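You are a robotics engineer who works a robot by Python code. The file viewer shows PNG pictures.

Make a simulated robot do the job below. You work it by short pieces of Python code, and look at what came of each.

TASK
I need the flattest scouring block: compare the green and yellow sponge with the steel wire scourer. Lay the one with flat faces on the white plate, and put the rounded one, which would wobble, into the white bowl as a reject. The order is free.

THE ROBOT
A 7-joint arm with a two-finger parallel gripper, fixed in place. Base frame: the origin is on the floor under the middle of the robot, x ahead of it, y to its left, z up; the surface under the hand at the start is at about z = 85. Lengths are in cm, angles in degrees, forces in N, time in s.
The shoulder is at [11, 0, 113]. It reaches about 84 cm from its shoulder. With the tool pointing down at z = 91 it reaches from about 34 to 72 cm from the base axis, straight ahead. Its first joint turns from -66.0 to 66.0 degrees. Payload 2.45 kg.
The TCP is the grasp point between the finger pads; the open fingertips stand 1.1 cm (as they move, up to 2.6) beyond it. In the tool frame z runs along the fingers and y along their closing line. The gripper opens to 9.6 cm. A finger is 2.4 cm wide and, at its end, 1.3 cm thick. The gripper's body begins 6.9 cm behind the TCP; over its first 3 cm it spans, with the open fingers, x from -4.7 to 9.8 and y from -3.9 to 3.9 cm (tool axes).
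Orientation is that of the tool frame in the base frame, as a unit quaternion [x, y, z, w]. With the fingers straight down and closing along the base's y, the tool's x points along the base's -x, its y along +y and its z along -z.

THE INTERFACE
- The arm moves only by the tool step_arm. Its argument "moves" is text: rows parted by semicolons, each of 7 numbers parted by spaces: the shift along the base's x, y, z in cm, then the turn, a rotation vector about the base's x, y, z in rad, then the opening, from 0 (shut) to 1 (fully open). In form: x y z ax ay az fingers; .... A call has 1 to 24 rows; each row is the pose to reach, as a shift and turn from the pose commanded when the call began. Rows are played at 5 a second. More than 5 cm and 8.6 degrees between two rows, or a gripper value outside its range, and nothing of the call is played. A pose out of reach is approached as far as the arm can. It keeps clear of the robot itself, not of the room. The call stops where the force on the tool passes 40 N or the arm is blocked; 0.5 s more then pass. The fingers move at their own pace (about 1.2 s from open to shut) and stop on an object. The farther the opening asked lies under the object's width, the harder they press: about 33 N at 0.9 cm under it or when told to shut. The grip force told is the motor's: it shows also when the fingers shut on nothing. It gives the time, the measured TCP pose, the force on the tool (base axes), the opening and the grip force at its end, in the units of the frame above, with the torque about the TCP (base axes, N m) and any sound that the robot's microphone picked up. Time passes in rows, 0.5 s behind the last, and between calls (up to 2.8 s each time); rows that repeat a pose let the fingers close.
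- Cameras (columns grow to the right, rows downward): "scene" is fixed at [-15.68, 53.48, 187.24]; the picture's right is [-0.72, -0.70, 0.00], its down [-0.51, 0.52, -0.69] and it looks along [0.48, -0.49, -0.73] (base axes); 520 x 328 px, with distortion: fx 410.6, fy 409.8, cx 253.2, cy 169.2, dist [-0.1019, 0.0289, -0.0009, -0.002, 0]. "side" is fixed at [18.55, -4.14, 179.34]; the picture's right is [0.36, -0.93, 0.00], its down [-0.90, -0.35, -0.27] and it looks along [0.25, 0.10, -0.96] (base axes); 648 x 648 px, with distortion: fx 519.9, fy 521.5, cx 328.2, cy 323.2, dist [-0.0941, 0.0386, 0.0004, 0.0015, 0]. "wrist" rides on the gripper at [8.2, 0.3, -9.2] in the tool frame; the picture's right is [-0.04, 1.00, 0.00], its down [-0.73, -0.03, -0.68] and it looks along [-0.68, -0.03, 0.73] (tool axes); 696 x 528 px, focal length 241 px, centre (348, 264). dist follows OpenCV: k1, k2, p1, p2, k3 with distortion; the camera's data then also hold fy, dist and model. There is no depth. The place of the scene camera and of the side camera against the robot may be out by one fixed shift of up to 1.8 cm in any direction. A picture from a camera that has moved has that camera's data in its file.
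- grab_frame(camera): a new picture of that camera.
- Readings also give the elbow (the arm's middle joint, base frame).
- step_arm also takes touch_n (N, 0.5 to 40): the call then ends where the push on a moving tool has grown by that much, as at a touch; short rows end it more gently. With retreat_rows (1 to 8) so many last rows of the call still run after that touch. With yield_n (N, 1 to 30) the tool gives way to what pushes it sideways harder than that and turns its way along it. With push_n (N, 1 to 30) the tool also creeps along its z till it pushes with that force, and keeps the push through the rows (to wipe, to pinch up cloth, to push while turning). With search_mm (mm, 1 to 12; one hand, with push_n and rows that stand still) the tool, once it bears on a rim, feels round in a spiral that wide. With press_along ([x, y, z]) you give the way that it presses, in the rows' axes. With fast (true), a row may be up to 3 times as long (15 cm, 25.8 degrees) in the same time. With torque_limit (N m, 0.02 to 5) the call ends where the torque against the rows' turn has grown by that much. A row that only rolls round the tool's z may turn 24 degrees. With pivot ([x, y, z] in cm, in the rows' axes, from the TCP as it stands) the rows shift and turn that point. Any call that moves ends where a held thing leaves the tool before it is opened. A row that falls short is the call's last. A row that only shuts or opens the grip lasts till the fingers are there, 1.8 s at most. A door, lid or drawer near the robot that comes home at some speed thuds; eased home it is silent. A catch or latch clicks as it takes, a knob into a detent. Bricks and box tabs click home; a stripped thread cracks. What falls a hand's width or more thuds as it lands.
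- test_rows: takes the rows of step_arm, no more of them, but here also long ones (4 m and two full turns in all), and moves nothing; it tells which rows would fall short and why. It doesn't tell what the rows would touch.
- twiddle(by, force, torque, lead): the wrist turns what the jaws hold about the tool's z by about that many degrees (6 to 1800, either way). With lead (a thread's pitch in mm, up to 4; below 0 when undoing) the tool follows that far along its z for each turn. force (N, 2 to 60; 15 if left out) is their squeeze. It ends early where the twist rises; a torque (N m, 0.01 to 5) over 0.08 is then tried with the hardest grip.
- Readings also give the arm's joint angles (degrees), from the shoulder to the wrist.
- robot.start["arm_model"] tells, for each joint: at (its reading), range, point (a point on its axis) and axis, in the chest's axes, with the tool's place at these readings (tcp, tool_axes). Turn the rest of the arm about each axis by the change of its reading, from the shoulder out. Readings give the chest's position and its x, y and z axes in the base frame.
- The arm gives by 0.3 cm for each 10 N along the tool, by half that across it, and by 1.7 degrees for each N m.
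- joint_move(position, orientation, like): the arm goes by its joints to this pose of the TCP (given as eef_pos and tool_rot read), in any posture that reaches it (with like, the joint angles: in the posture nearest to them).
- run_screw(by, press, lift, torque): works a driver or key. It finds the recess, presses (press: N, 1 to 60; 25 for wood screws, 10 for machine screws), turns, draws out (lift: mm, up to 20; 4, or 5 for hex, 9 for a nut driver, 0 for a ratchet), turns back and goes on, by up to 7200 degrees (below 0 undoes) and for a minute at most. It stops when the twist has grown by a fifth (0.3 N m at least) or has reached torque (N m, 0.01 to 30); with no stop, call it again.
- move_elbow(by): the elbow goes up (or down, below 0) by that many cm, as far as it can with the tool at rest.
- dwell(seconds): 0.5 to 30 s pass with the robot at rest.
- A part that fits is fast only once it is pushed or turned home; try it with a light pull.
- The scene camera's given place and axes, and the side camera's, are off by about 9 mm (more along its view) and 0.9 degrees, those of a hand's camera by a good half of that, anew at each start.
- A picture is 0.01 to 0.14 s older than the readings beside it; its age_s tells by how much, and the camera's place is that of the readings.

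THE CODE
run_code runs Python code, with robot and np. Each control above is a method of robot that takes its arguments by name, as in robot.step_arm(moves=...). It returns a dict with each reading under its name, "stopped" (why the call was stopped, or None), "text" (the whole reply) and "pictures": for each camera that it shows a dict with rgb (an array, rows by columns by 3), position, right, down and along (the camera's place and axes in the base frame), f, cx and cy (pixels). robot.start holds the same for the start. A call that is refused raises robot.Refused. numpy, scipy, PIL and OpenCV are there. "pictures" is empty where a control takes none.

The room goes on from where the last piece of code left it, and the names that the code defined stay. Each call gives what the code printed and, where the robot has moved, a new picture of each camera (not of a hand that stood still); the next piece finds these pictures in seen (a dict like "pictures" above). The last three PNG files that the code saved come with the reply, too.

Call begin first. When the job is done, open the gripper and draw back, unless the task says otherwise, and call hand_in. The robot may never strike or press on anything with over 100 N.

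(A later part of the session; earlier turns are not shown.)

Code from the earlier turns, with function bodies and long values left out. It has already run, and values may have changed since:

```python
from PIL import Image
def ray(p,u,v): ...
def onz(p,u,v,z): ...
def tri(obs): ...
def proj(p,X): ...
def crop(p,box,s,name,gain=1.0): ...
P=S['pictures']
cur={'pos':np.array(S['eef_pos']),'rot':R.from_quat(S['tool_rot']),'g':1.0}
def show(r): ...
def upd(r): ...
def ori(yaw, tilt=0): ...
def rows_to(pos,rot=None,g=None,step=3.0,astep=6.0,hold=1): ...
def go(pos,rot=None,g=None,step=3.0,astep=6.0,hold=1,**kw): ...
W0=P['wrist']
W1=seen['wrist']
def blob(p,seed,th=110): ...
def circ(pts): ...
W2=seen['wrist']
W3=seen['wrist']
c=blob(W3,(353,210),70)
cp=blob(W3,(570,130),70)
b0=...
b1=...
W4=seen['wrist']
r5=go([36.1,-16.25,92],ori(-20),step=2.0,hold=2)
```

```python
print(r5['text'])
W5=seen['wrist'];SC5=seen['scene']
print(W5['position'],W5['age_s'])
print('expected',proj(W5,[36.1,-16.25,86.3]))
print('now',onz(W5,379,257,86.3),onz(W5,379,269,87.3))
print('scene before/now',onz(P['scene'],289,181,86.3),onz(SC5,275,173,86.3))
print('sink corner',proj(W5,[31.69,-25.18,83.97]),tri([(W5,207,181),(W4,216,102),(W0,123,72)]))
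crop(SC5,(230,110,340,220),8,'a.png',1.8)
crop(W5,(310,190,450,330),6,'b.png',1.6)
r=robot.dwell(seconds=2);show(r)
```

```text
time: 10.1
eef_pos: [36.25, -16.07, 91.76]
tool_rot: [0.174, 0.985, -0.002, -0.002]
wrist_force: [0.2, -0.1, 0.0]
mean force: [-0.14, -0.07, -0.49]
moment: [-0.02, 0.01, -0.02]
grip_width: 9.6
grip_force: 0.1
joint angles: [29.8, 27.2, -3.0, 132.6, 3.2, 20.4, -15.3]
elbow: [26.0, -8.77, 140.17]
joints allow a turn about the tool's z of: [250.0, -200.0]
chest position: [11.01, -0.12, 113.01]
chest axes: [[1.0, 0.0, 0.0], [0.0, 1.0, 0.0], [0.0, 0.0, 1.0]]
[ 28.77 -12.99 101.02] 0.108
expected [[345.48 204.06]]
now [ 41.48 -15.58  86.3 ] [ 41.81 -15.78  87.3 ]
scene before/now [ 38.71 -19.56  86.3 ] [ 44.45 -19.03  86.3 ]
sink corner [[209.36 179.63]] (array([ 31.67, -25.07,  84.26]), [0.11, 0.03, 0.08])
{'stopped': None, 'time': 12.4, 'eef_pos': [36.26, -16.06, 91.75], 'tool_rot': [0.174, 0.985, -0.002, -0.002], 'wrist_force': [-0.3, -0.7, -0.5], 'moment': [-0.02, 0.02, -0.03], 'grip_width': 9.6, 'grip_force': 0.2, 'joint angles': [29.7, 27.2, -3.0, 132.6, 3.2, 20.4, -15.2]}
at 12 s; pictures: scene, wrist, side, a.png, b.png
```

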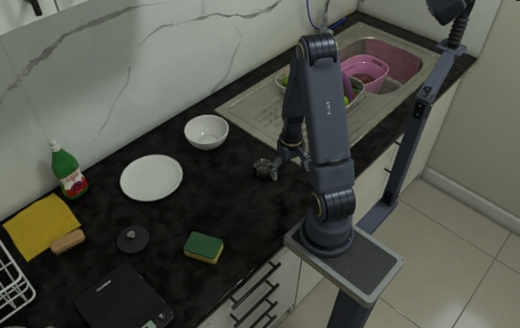

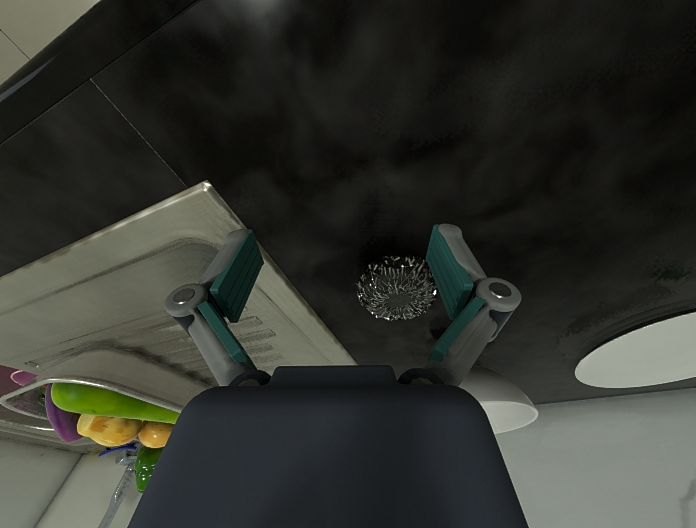

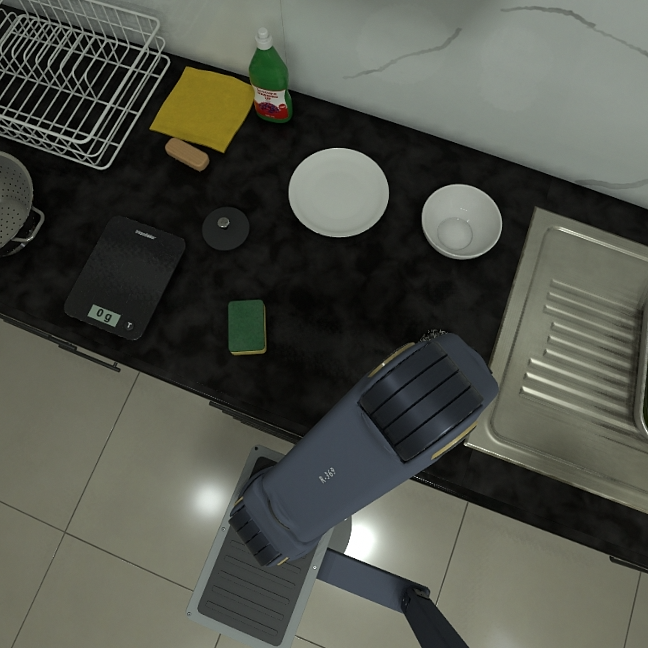

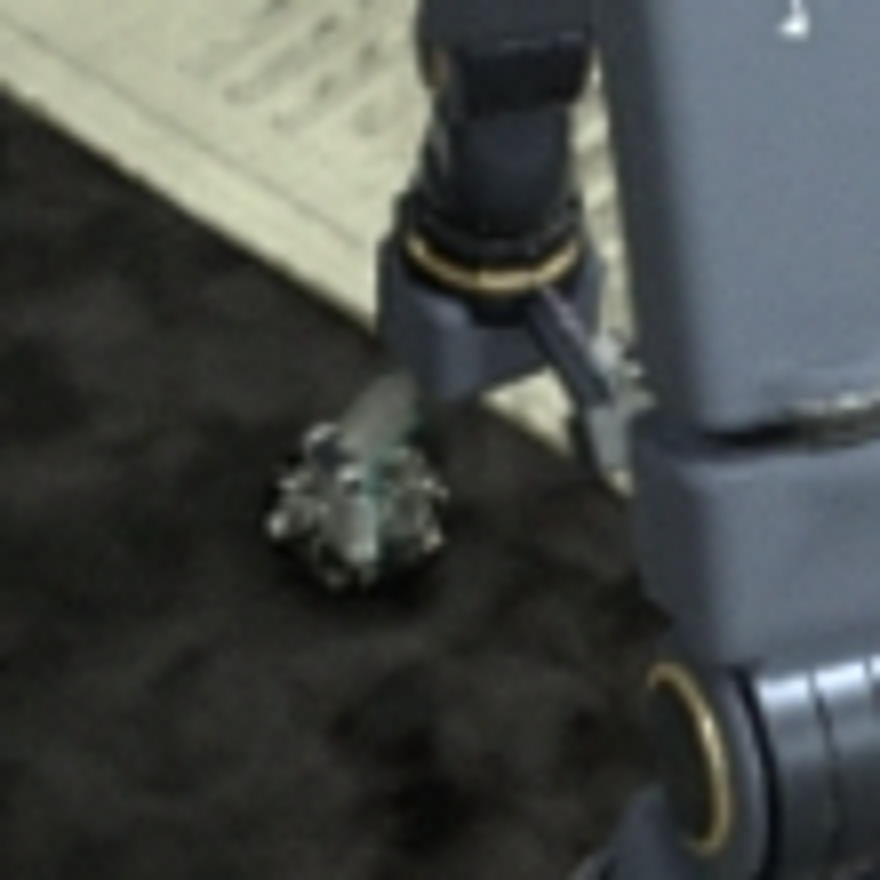

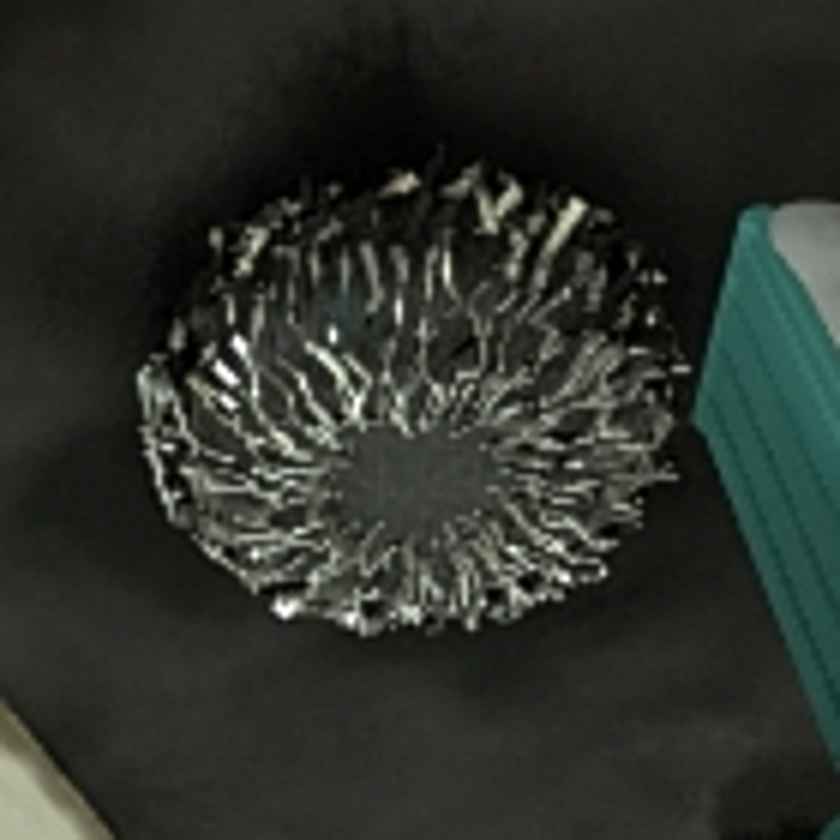

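```python
W6=seen['wrist']
print('now',onz(W6,397,288,86.3))
def gf(c='wrist'):
    r=robot.grab_frame(camera=c); return r['pictures'][c]
ims=[W6['rgb'][200:370,300:500]]
for i in range(3):
    r=robot.dwell(seconds=1.5); w=gf(); ims.append(w['rgb'][200:370,300:500]); print(r['time'], r['text'].count('sound'))
Image.fromarray(np.clip(np.hstack(ims)*1.5,0,255).astype(np.uint8)).resize((1600,340)).save('a.png')
```

```text
now [ 45.69 -15.18  86.3 ]
13.9 0
15.4 0
16.9 0
at 17 s; pictures: scene, wrist, side, a.png
```

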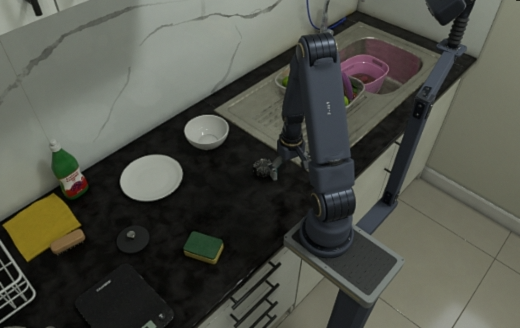

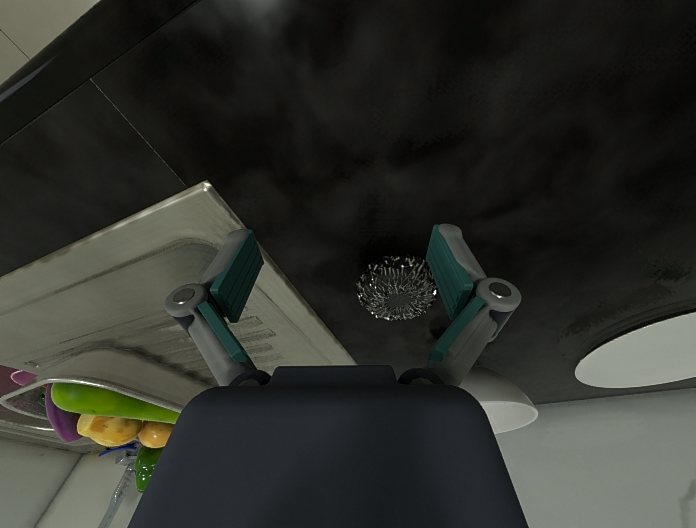

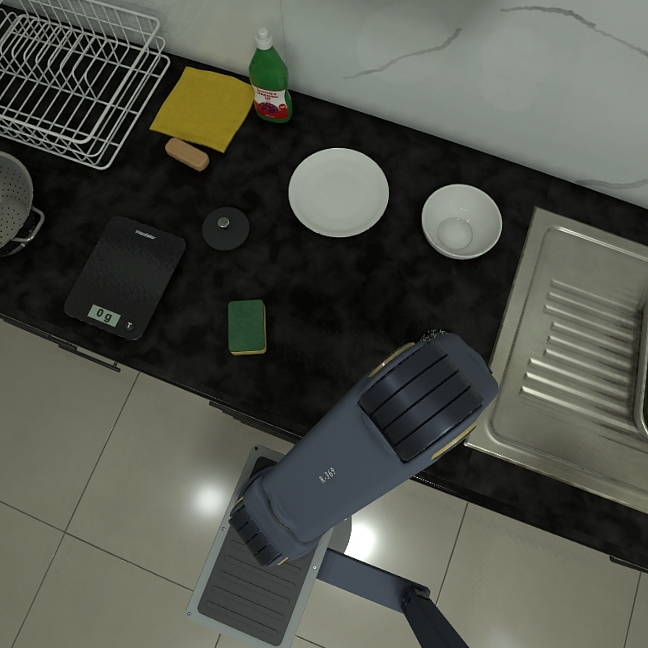

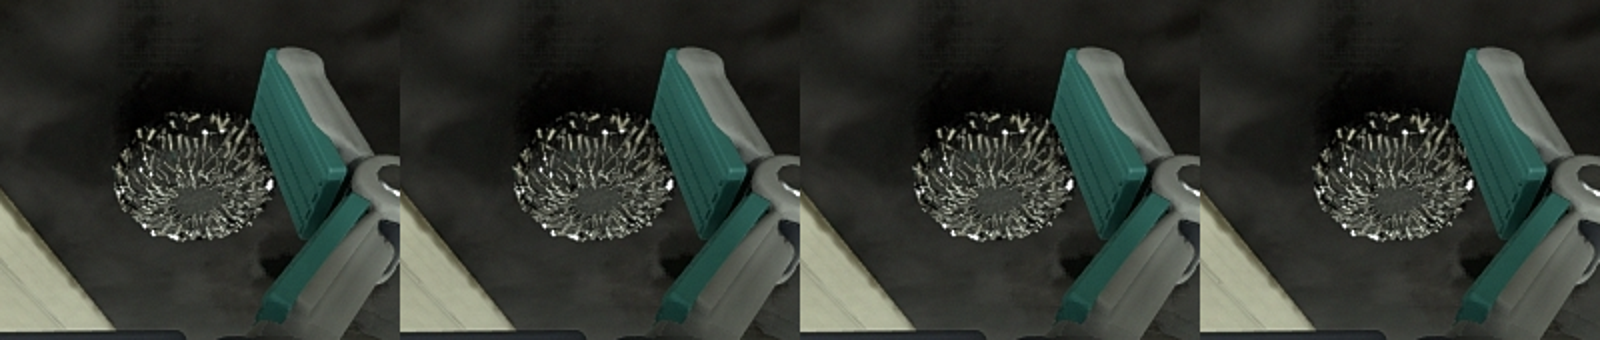

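```python
W6=seen['wrist']
go([38,-16,96],ori(-20),step=2.0,hold=0)
r=go([45.7,-15.2,95],ori(-20),step=2.0,hold=3)
```

```text
{'stopped': None, 'time': 18.0, 'eef_pos': [38.19, -16.19, 96.24], 'tool_rot': [0.174, 0.985, 0.002, 0.001], 'wrist_force': [0.2, 0.3, 0.3], 'moment': [-0.01, 0.0, 0.0], 'grip_width': 9.6, 'grip_force': 0.1, 'joint angles': [27.7, 21.0, -3.5, 128.8, 2.9, 30.2, -13.4]}
{'stopped': None, 'time': 19.5, 'eef_pos': [45.64, -15.15, 95.1], 'tool_rot': [0.175, 0.985, 0.001, -0.001], 'wrist_force': [-0.3, -0.2, 0.1], 'moment': [-0.01, 0.03, 0.0], 'grip_width': 9.6, 'grip_force': 0.1, 'joint angles': [21.0, 30.1, -3.2, 115.0, 2.9, 35.1, -6.0]}
at 20 s; pictures: scene, wrist, side
```

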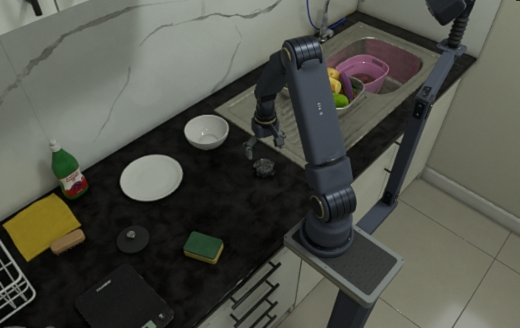

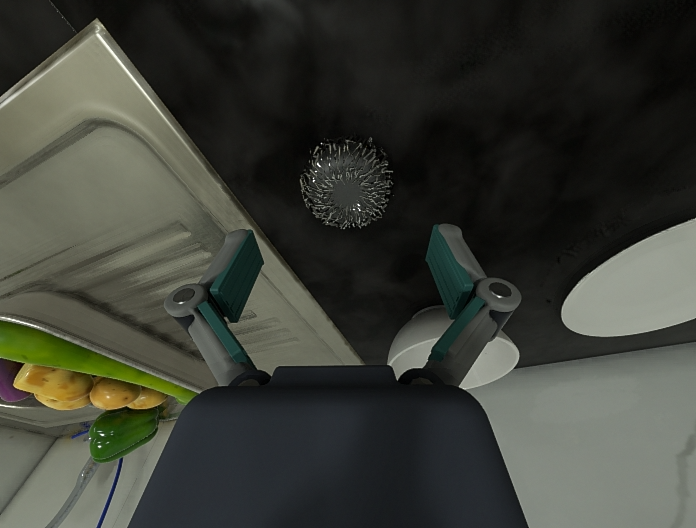

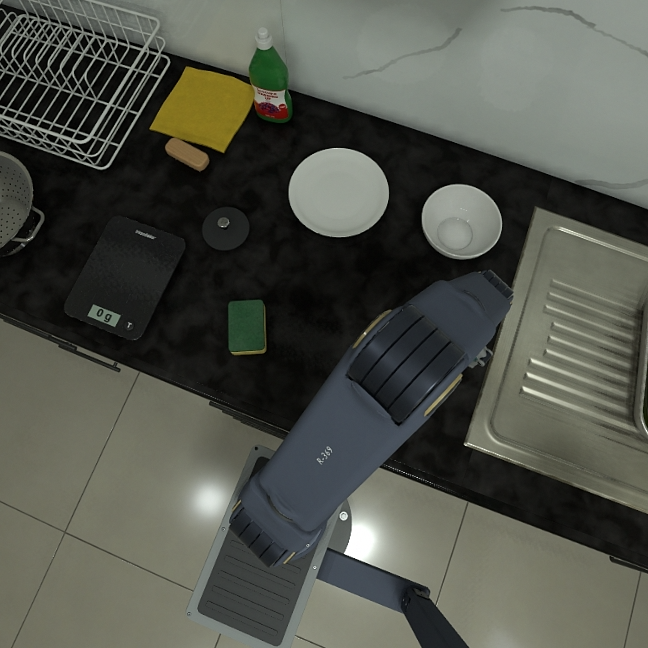

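```python
W7=seen['wrist']
print(tri([(W7,346.5,183),(W6,397,288)]),tri([(W7,346,193),(W6,398,301)]))
print(onz(W7,346.5,183,86.3),onz(W7,346,193,87.6))
r=go([45.6,-15.15,89.5],ori(-20),step=1.5,hold=2,touch_n=3)
```

```text
(array([ 45.53, -15.13,  86.44]), [0.03, 0.03]) (array([ 45.67, -15.25,  87.77]), [0.06, 0.06])
[ 45.58 -15.11  86.3 ] [ 45.74 -15.22  87.6 ]
{'stopped': None, 'time': 22.4, 'eef_pos': [45.62, -15.22, 89.42], 'tool_rot': [0.175, 0.985, 0.001, -0.001], 'wrist_force': [-0.4, -0.2, -0.3], 'moment': [-0.03, -0.05, -0.02], 'grip_width': 9.6, 'grip_force': 0.0, 'joint angles': [21.9, 38.3, -2.4, 115.4, 3.6, 26.5, -6.8]}
at 22 s; pictures: scene, wrist, side
```

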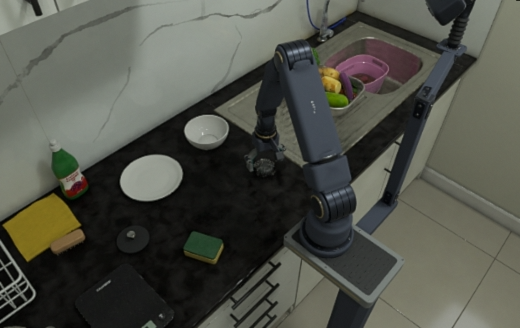

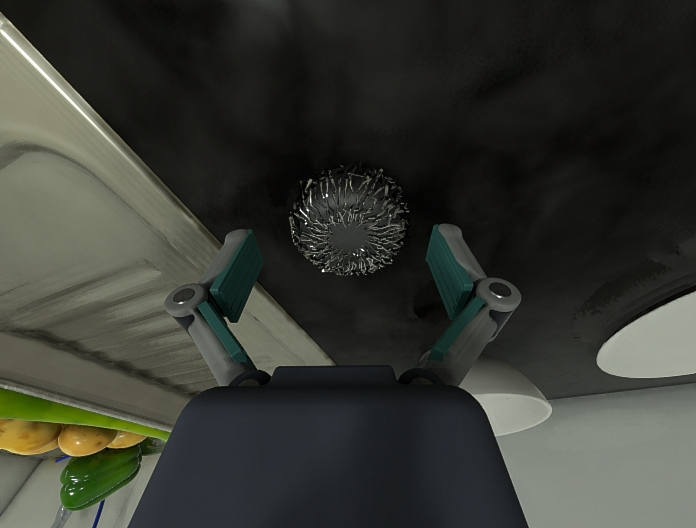

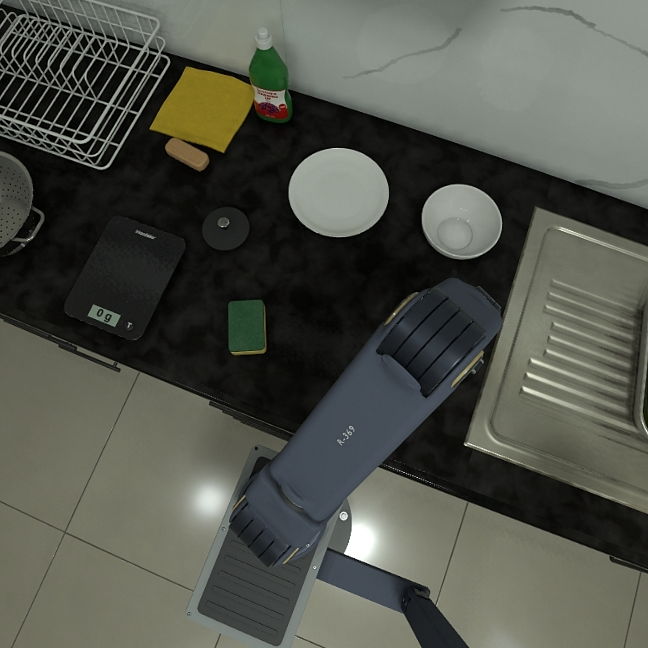

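```python
W8=seen['wrist']
def t2b(v): return cur['pos']+cur['rot'].apply(v)
print(proj(W8,[t2b([x,y,1.1]) for y in (-4.8,4.8) for x in (1.1,-1.1)]))
print(tri([(W7,346.5,183),(W6,397,288),(W8,349,221)]),tri([(W7,346,193),(W6,398,301),(W8,348,237)]))
crop(W8,(210,150,490,330),4,'a.png',1.5)
go([45.6,-15.15,87.2],ori(-20),step=1.0,hold=0,touch_n=2)
r=go([45.6,-15.15,85.3],ori(-20),step=0.15,hold=1,touch_n=2)
print(r['text'])
```

```text
[[254.87 230.62]
 [266.24 261.68]
 [440.1  224.44]
 [431.67 256.75]]
(array([ 45.48, -15.09,  86.43]), [0.04, 0.08, 0.1]) (array([ 45.65, -15.22,  87.74]), [0.04, 0.1, 0.08])
{'stopped': None, 'time': 23.7, 'eef_pos': [45.52, -15.18, 87.14], 'tool_rot': [0.175, 0.985, -0.003, 0.0], 'wrist_force': [0.0, 0.3, -0.3], 'moment': [-0.02, 0.01, -0.02], 'grip_width': 9.6, 'grip_force': 0.1, 'joint angles': [21.5, 41.9, -2.6, 115.3, 3.5, 22.8, -6.5]}
{'stopped': "stopped in row 9: the force on the tool changed by as much as was asked; the commanded pose now lies on the row's line, as far along as the tool got", 'time': 26.1, 'eef_pos': [45.61, -15.12, 86.08], 'tool_rot': [0.175, 0.985, -0.003, 0.0], 'wrist_force': [0.4, -0.3, -0.4], 'moment': [0.02, 0.03, -0.01], 'grip_width': 9.6, 'grip_force': 0.1, 'joint angles': [21.6, 43.6, -2.4, 114.8, 3.6, 21.5, -6.5]}
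time: 26.1
eef_pos: [45.61, -15.12, 86.08]
tool_rot: [0.175, 0.985, -0.003, 0.0]
wrist_force: [0.4, -0.3, -0.4]
moment: [0.02, 0.03, -0.01]
grip_width: 9.6
grip_force: 0.1
joint angles: [21.6, 43.6, -2.4, 114.8, 3.6, 21.5, -6.5]
elbow: [33.4, -9.02, 134.26]
joints allow a turn about the tool's z of: [230.0, -220.0]
chest position: [11.01, -0.12, 113.01]
chest axes: [[1.0, 0.0, 0.0], [0.0, 1.0, 0.0], [0.0, 0.0, 1.0]]
stopped in row 9: the force on the tool changed by as much as was asked; the commanded pose now lies on the row's line, as far along as the tool got
at 26 s; pictures: scene, wrist, side, a.png
```

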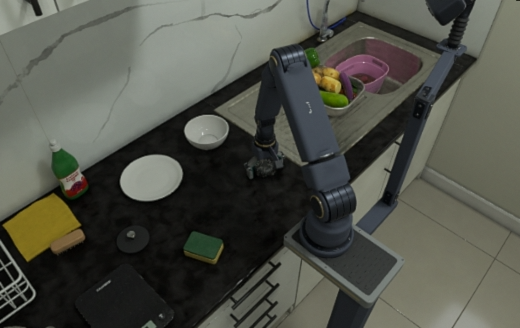

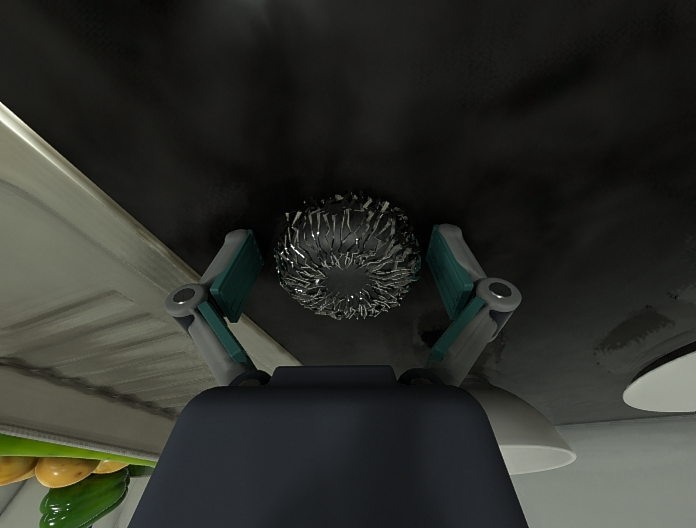

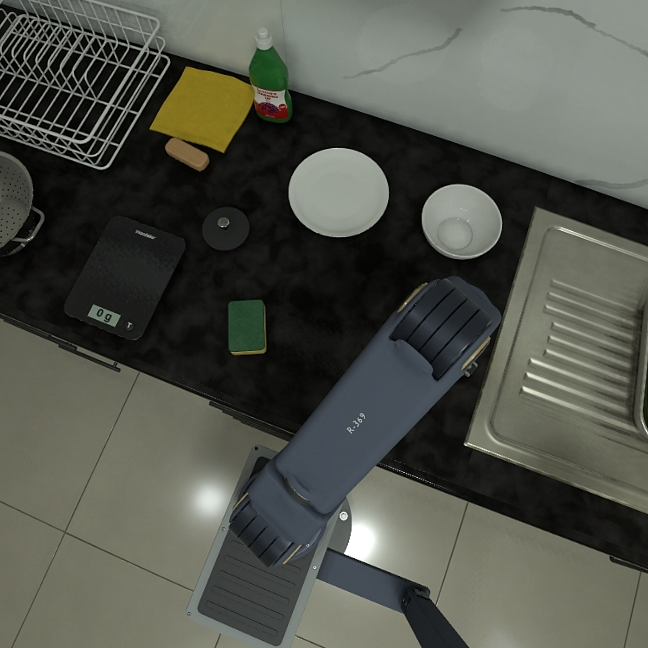

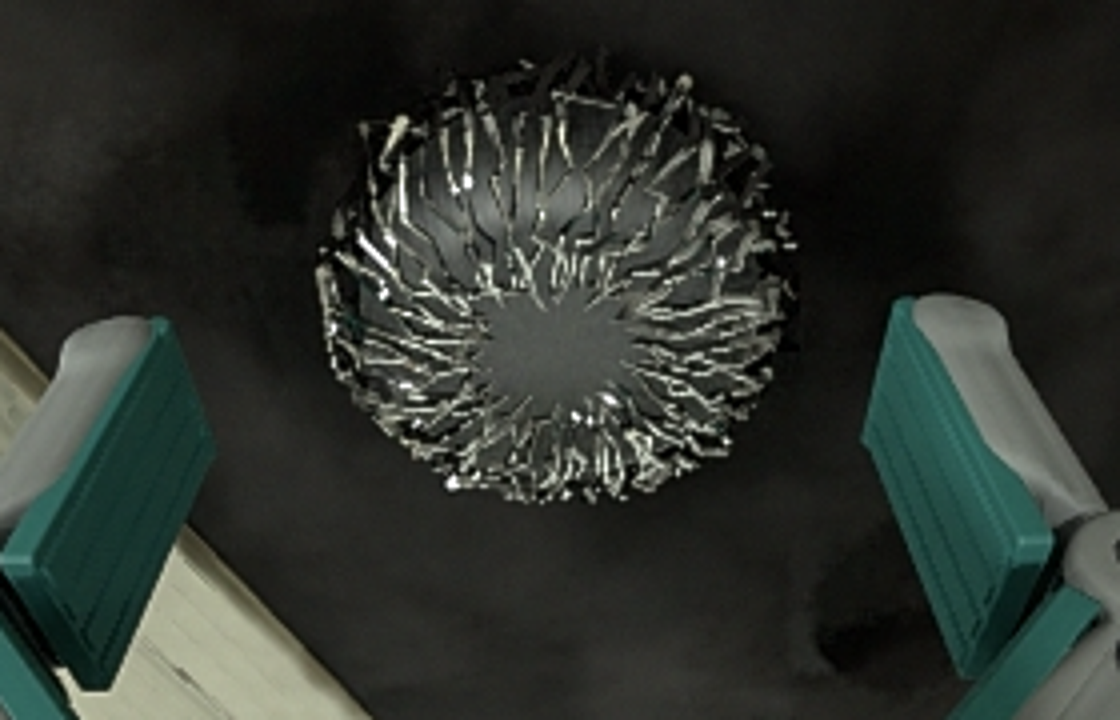

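```python
go([45.65,-15.0,87.6],ori(-20),step=1.0,hold=1)
for g in (0.8,0.7,0.64):
    r=go(cur['pos'],g=g,hold=3)
    if r['grip_force']>6: break
```

```text
{'stopped': None, 'time': 26.9, 'eef_pos': [45.65, -15.11, 87.68], 'tool_rot': [0.172, 0.985, 0.0, 0.004], 'wrist_force': [0.2, 0.6, -0.1], 'moment': [0.02, -0.04, 0.0], 'grip_width': 9.6, 'grip_force': 0.1, 'joint angles': [21.9, 41.0, -1.9, 115.5, 3.6, 23.2, -7.0]}
{'stopped': None, 'time': 28.5, 'eef_pos': [45.55, -15.05, 87.66], 'tool_rot': [0.172, 0.985, 0.0, 0.004], 'wrist_force': [-0.6, -0.1, 0.0], 'moment': [-0.01, 0.02, 0.05], 'grip_width': 7.72, 'grip_force': 0.1, 'joint angles': [21.9, 41.1, -1.9, 115.5, 3.6, 23.1, -7.0]}
{'stopped': None, 'time': 29.9, 'eef_pos': [45.57, -15.09, 87.64], 'tool_rot': [0.172, 0.985, 0.0, 0.004], 'wrist_force': [-0.4, 0.2, 1.9], 'moment': [0.0, -0.02, 0.0], 'grip_width': 6.73, 'grip_force': 1.7, 'joint angles': [21.9, 41.0, -2.0, 115.5, 3.6, 23.2, -7.0]}
{'stopped': None, 'time': 31.3, 'eef_pos': [45.63, -15.02, 87.79], 'tool_rot': [0.172, 0.985, 0.0, 0.004], 'wrist_force': [-1.2, -0.1, 3.7], 'moment': [0.03, 0.0, -0.03], 'grip_width': 6.24, 'grip_force': 2.9, 'joint angles': [21.9, 40.9, -2.0, 115.6, 3.6, 23.3, -7.0]}
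at 31 s; pictures: scene, wrist, side
```

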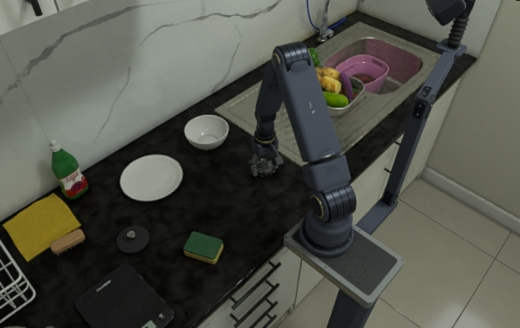

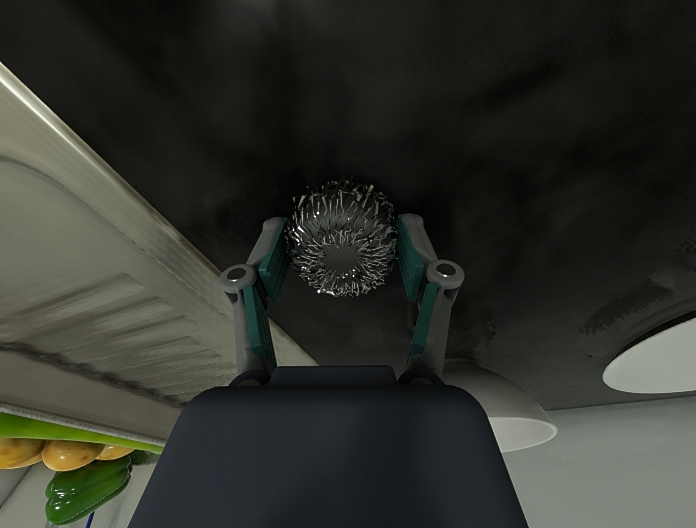

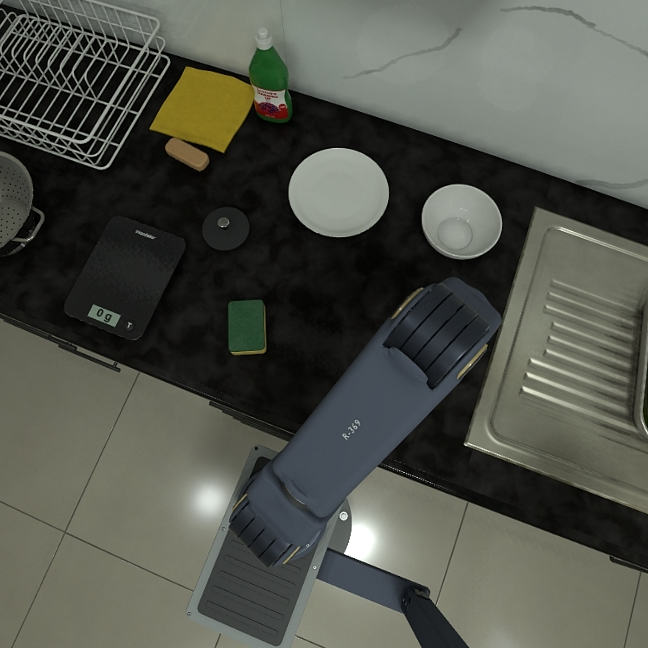

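```python
r=go(cur['pos']+[0,0,0.15],g=0.56,hold=3)
r=go(cur['pos']+[0,0,5],step=1.0,hold=2)
```

```text
{'stopped': None, 'time': 32.4, 'eef_pos': [45.64, -15.02, 87.91], 'tool_rot': [0.172, 0.985, 0.0, 0.004], 'wrist_force': [-1.3, 0.7, 4.6], 'moment': [0.03, 0.03, 0.0], 'grip_width': 5.48, 'grip_force': 7.9, 'joint angles': [21.9, 40.7, -2.0, 115.6, 3.6, 23.5, -7.0]}
{'stopped': 'stopped in row 5: the held thing left the tool; the commanded pose is now the measured one', 'time': 33.8, 'eef_pos': [45.7, -15.11, 91.25], 'tool_rot': [0.172, 0.985, 0.0, 0.003], 'wrist_force': [-0.2, -0.5, -1.2], 'moment': [0.02, 0.0, -0.02], 'grip_width': 5.37, 'grip_force': 0.7, 'joint angles': [21.6, 35.4, -2.4, 115.8, 3.3, 28.5, -6.7]}
at 34 s; pictures: scene, wrist, side
```

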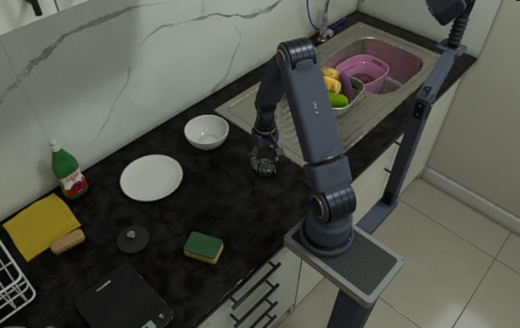

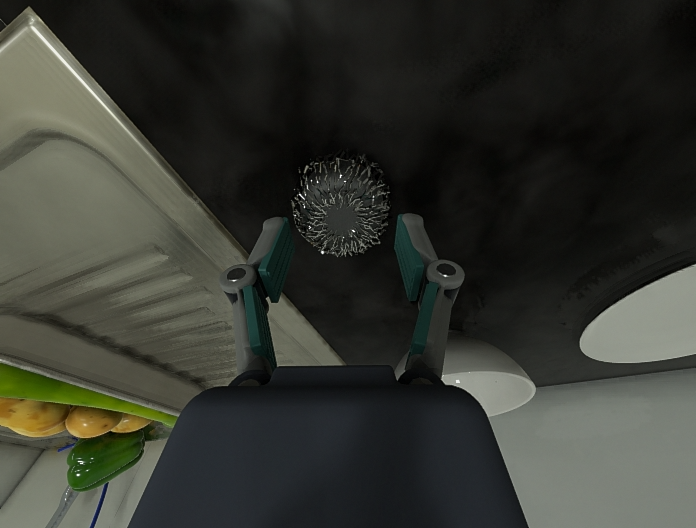

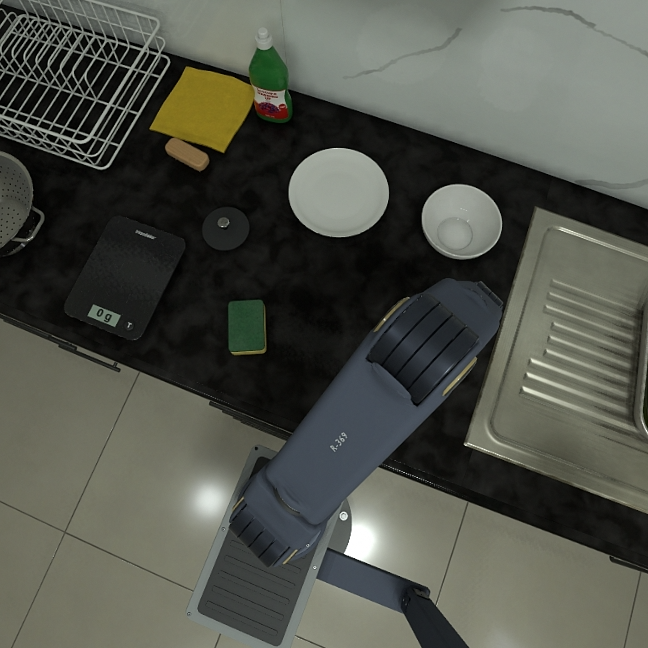

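```python
print(r['text'])
W9=seen['wrist']
crop(W9,(200,130,490,400),4,'a.png',1.5)
r=robot.dwell(seconds=1);show(r)
w=gf();crop(w,(200,130,490,400),4,'b.png',1.5)
print(onz(w,340,205,86.4),onz(w,341,218,87.75))
```

```text
time: 33.8
eef_pos: [45.7, -15.11, 91.25]
tool_rot: [0.172, 0.985, 0.0, 0.003]
wrist_force: [-0.2, -0.5, -1.2]
moment: [0.02, 0.0, -0.02]
grip_width: 5.37
grip_force: 0.7
joint angles: [21.6, 35.4, -2.4, 115.8, 3.3, 28.5, -6.7]
elbow: [30.43, -7.81, 137.64]
joints allow a turn about the tool's z of: [230.0, -210.0]
chest position: [11.01, -0.12, 113.01]
chest axes: [[1.0, 0.0, 0.0], [0.0, 1.0, 0.0], [0.0, 0.0, 1.0]]
stopped in row 5: the held thing left the tool; the commanded pose is now the measured one
{'stopped': None, 'time': 34.8, 'eef_pos': [45.68, -15.1, 91.25], 'tool_rot': [0.17, 0.985, 0.0, 0.003], 'wrist_force': [-0.5, 0.6, -0.6], 'moment': [-0.04, 0.01, 0.0], 'grip_width': 5.37, 'grip_force': 0.1, 'joint angles': [21.6, 35.4, -2.4, 115.9, 3.3, 28.5, -6.7]}
[ 45.23 -15.37  86.4 ] [ 45.39 -15.34  87.75]
at 35 s; pictures: scene, wrist, side, a.png, b.png
```

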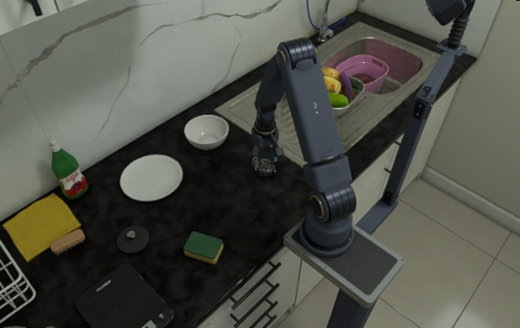

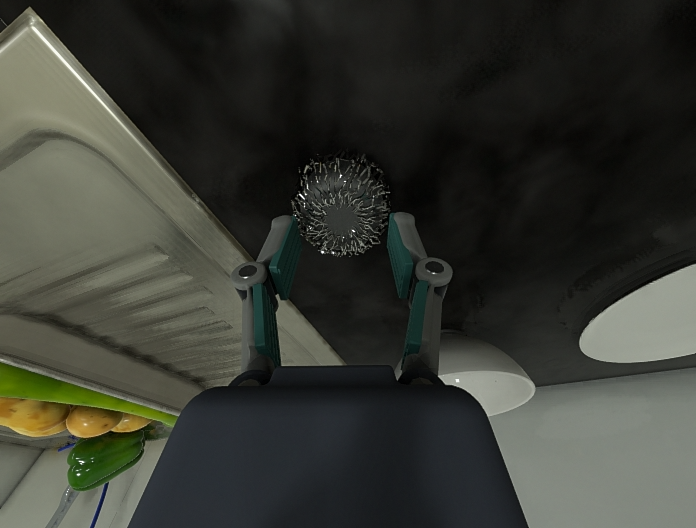

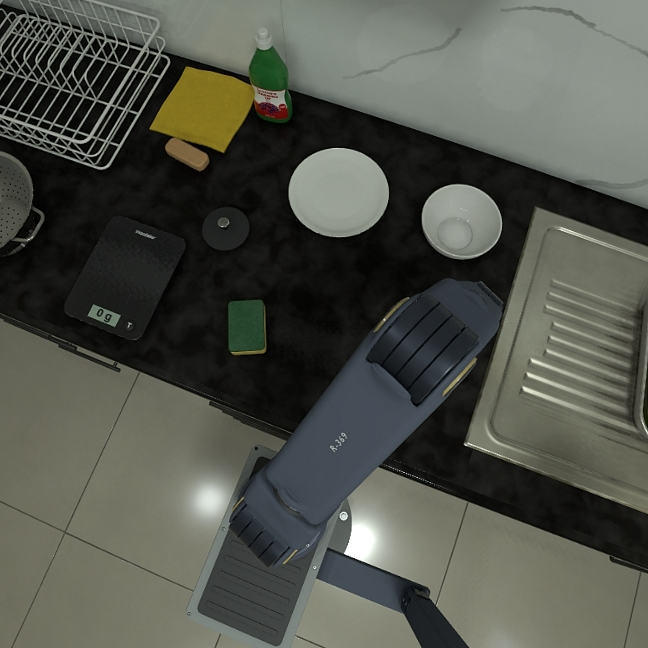

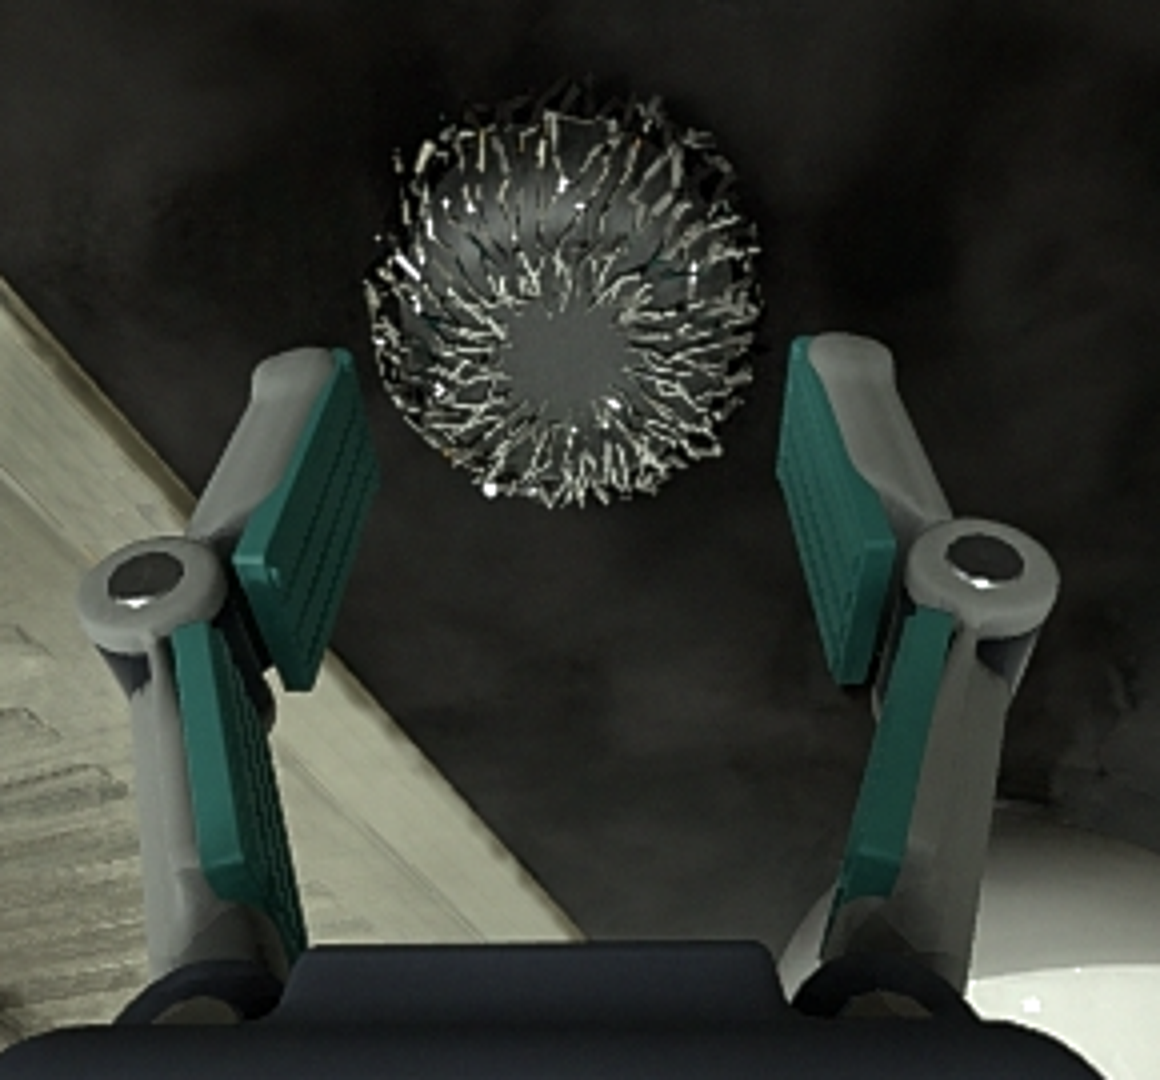

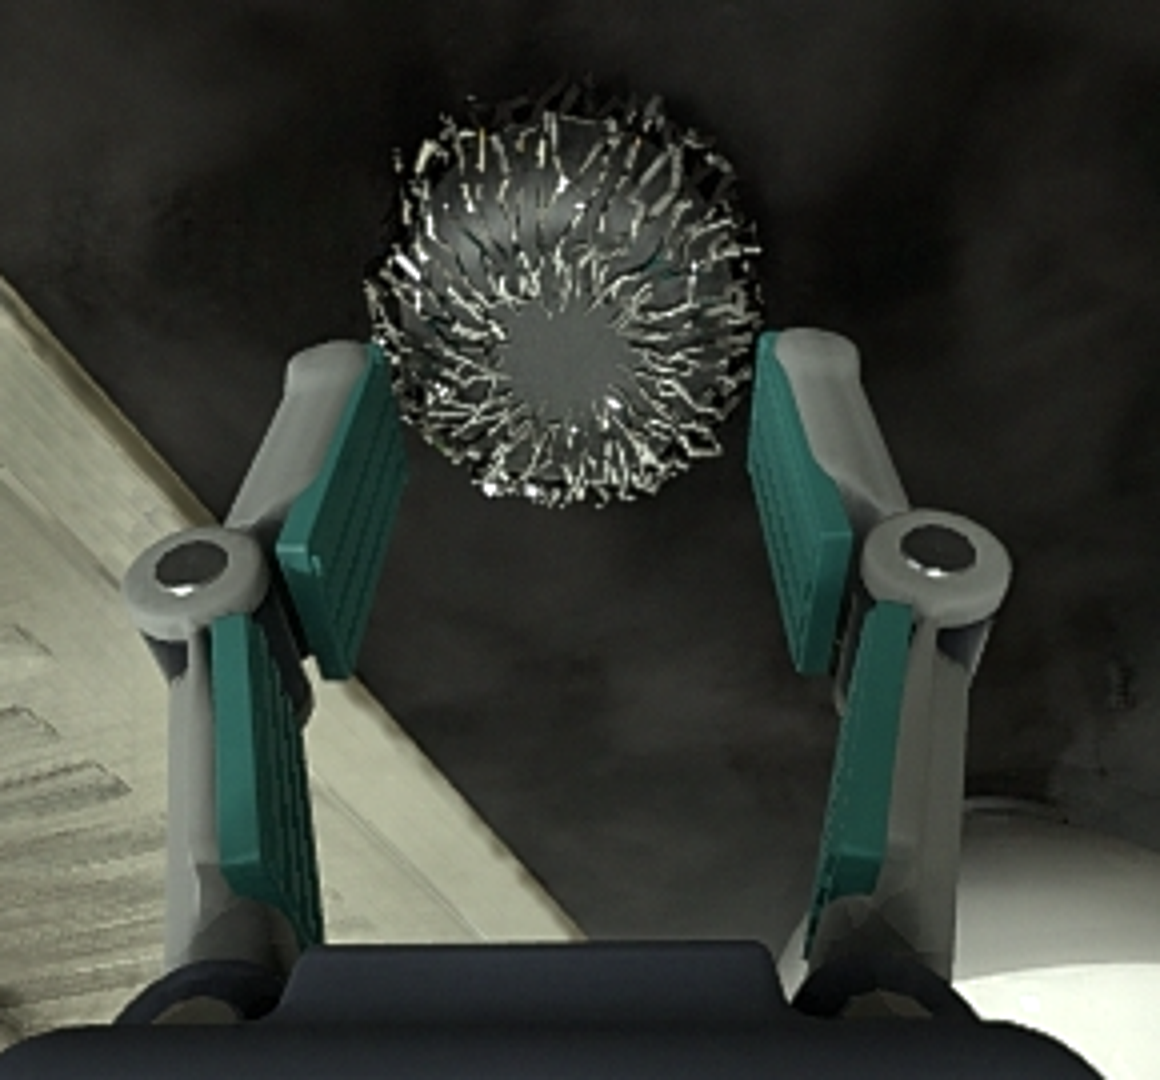

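```python
go(cur['pos'],g=1.0,hold=3)
go([45.45,-15.1,87.5],ori(-20),step=1.0,hold=2,touch_n=3)
w=gf();crop(w,(200,130,490,400),3,'a.png',1.5)
base=cur['pos'].copy()
for g,dz in ((0.65,0.1),(0.55,0.2),(0.46,0.3)):
    r=go(base+[0,0,dz],g=g,hold=4)
    if r['grip_force']>16: break
r=robot.dwell(seconds=1);show(r)
```

```text
{'stopped': None, 'time': 36.6, 'eef_pos': [45.68, -15.1, 91.25], 'tool_rot': [0.17, 0.985, 0.0, 0.003], 'wrist_force': [-0.9, -0.2, -0.3], 'moment': [-0.01, 0.02, 0.02], 'grip_width': 9.62, 'grip_force': 0.1, 'joint angles': [21.6, 35.4, -2.4, 115.9, 3.3, 28.5, -6.7]}
{'stopped': None, 'time': 38.8, 'eef_pos': [45.38, -15.15, 87.45], 'tool_rot': [0.175, 0.985, 0.001, 0.002], 'wrist_force': [-0.3, -0.3, 0.4], 'moment': [-0.01, 0.04, 0.0], 'grip_width': 9.62, 'grip_force': 0.0, 'joint angles': [22.2, 41.1, -2.0, 115.9, 3.8, 22.7, -7.0]}
{'stopped': None, 'time': 39.8, 'eef_pos': [45.39, -15.15, 87.62], 'tool_rot': [0.175, 0.985, 0.002, 0.003], 'wrist_force': [0.7, -0.1, 1.4], 'moment': [0.04, -0.02, 0.02], 'grip_width': 6.35, 'grip_force': 3.1, 'joint angles': [22.2, 40.9, -2.0, 116.0, 3.8, 22.9, -7.0]}
{'stopped': None, 'time': 41.6, 'eef_pos': [45.44, -15.04, 87.83], 'tool_rot': [0.175, 0.985, 0.003, 0.004], 'wrist_force': [-1.1, -0.3, 4.8], 'moment': [0.07, -0.02, 0.03], 'grip_width': 5.49, 'grip_force': 4.4, 'joint angles': [22.4, 40.6, -1.8, 116.0, 3.9, 23.1, -7.2]}
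{'stopped': None, 'time': 42.7, 'eef_pos': [45.47, -15.09, 88.06], 'tool_rot': [0.175, 0.985, -0.001, 0.003], 'wrist_force': [-0.6, 1.5, 8.4], 'moment': [0.1, -0.07, 0.01], 'grip_width': 4.8, 'grip_force': 9.5, 'joint angles': [22.0, 40.5, -2.2, 115.9, 3.7, 23.4, -6.8]}
{'stopped': None, 'time': 43.7, 'eef_pos': [45.48, -15.09, 88.06], 'tool_rot': [0.175, 0.985, -0.001, 0.003], 'wrist_force': [-1.6, 0.7, 6.8], 'moment': [0.09, -0.03, 0.01], 'grip_width': 4.8, 'grip_force': 9.6, 'joint angles': [22.0, 40.5, -2.2, 115.9, 3.7, 23.4, -6.8]}
at 44 s; pictures: scene, wrist, side, a.png
```

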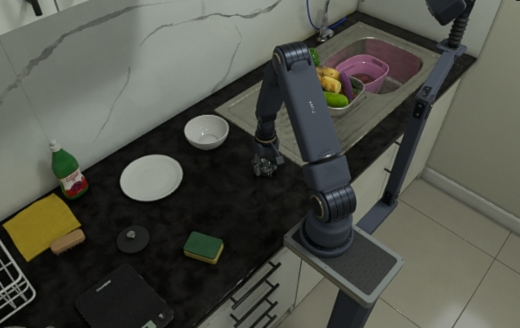

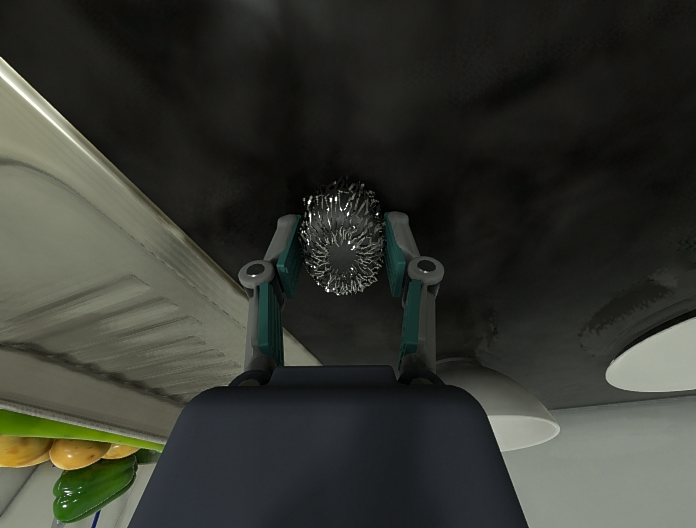

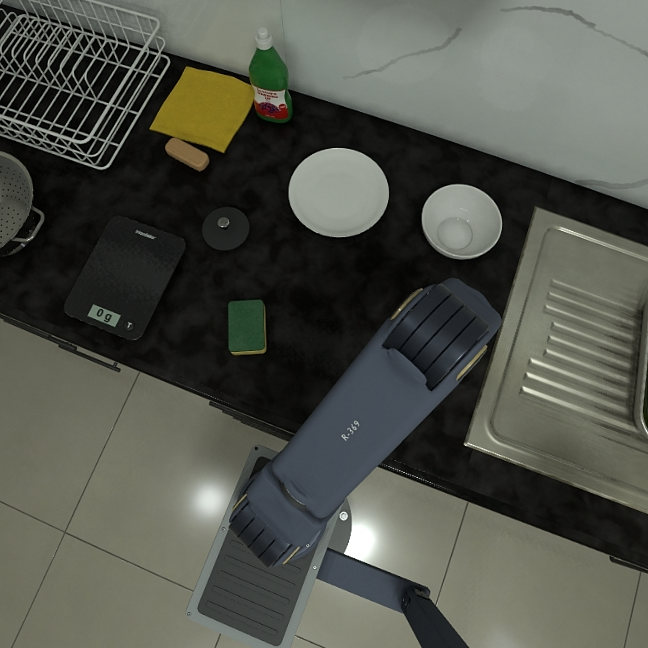

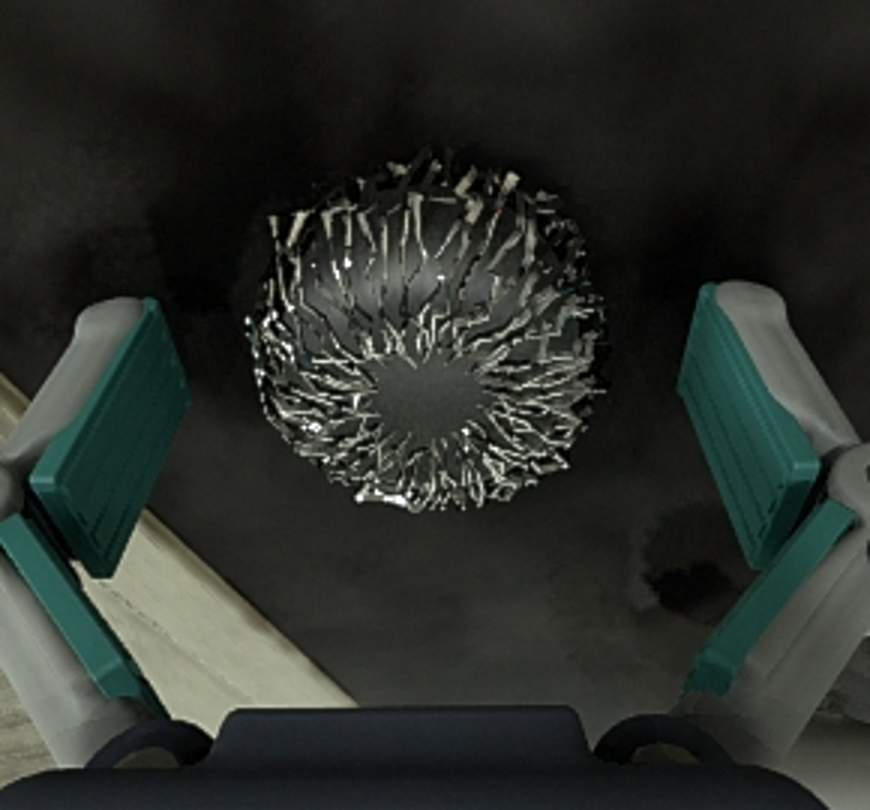

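```python
r=go(cur['pos']+[0,0,3],step=0.4,hold=3)
print(r['text'])
r=robot.dwell(seconds=1.5);show(r)
```

```text
{'stopped': None, 'time': 46.0, 'eef_pos': [45.44, -15.24, 90.62], 'tool_rot': [0.176, 0.984, -0.002, 0.001], 'wrist_force': [0.2, 0.2, -0.4], 'moment': [0.01, -0.03, -0.02], 'grip_width': 4.8, 'grip_force': 8.8, 'joint angles': [21.4, 36.4, -2.8, 116.1, 3.3, 27.4, -6.5]}
time: 46.0
eef_pos: [45.44, -15.24, 90.62]
tool_rot: [0.176, 0.984, -0.002, 0.001]
wrist_force: [0.2, 0.2, -0.4]
mean force: [-0.3, 0.17, 0.04]
moment: [0.01, -0.03, -0.02]
grip_width: 4.8
grip_force: 8.8
joint angles: [21.4, 36.4, -2.8, 116.1, 3.3, 27.4, -6.5]
elbow: [30.58, -7.86, 137.54]
joints allow a turn about the tool's z of: [230.0, -210.0]
chest position: [11.01, -0.12, 113.01]
chest axes: [[1.0, 0.0, 0.0], [0.0, 1.0, 0.0], [0.0, 0.0, 1.0]]
{'stopped': None, 'time': 47.5, 'eef_pos': [45.44, -15.24, 90.61], 'tool_rot': [0.176, 0.984, -0.002, 0.001], 'wrist_force': [0.1, -0.5, 0.3], 'moment': [0.01, -0.01, -0.05], 'grip_width': 4.8, 'grip_force': 9.3, 'joint angles': [21.4, 36.4, -2.8, 116.1, 3.3, 27.4, -6.5]}
at 48 s; pictures: scene, wrist, side
```

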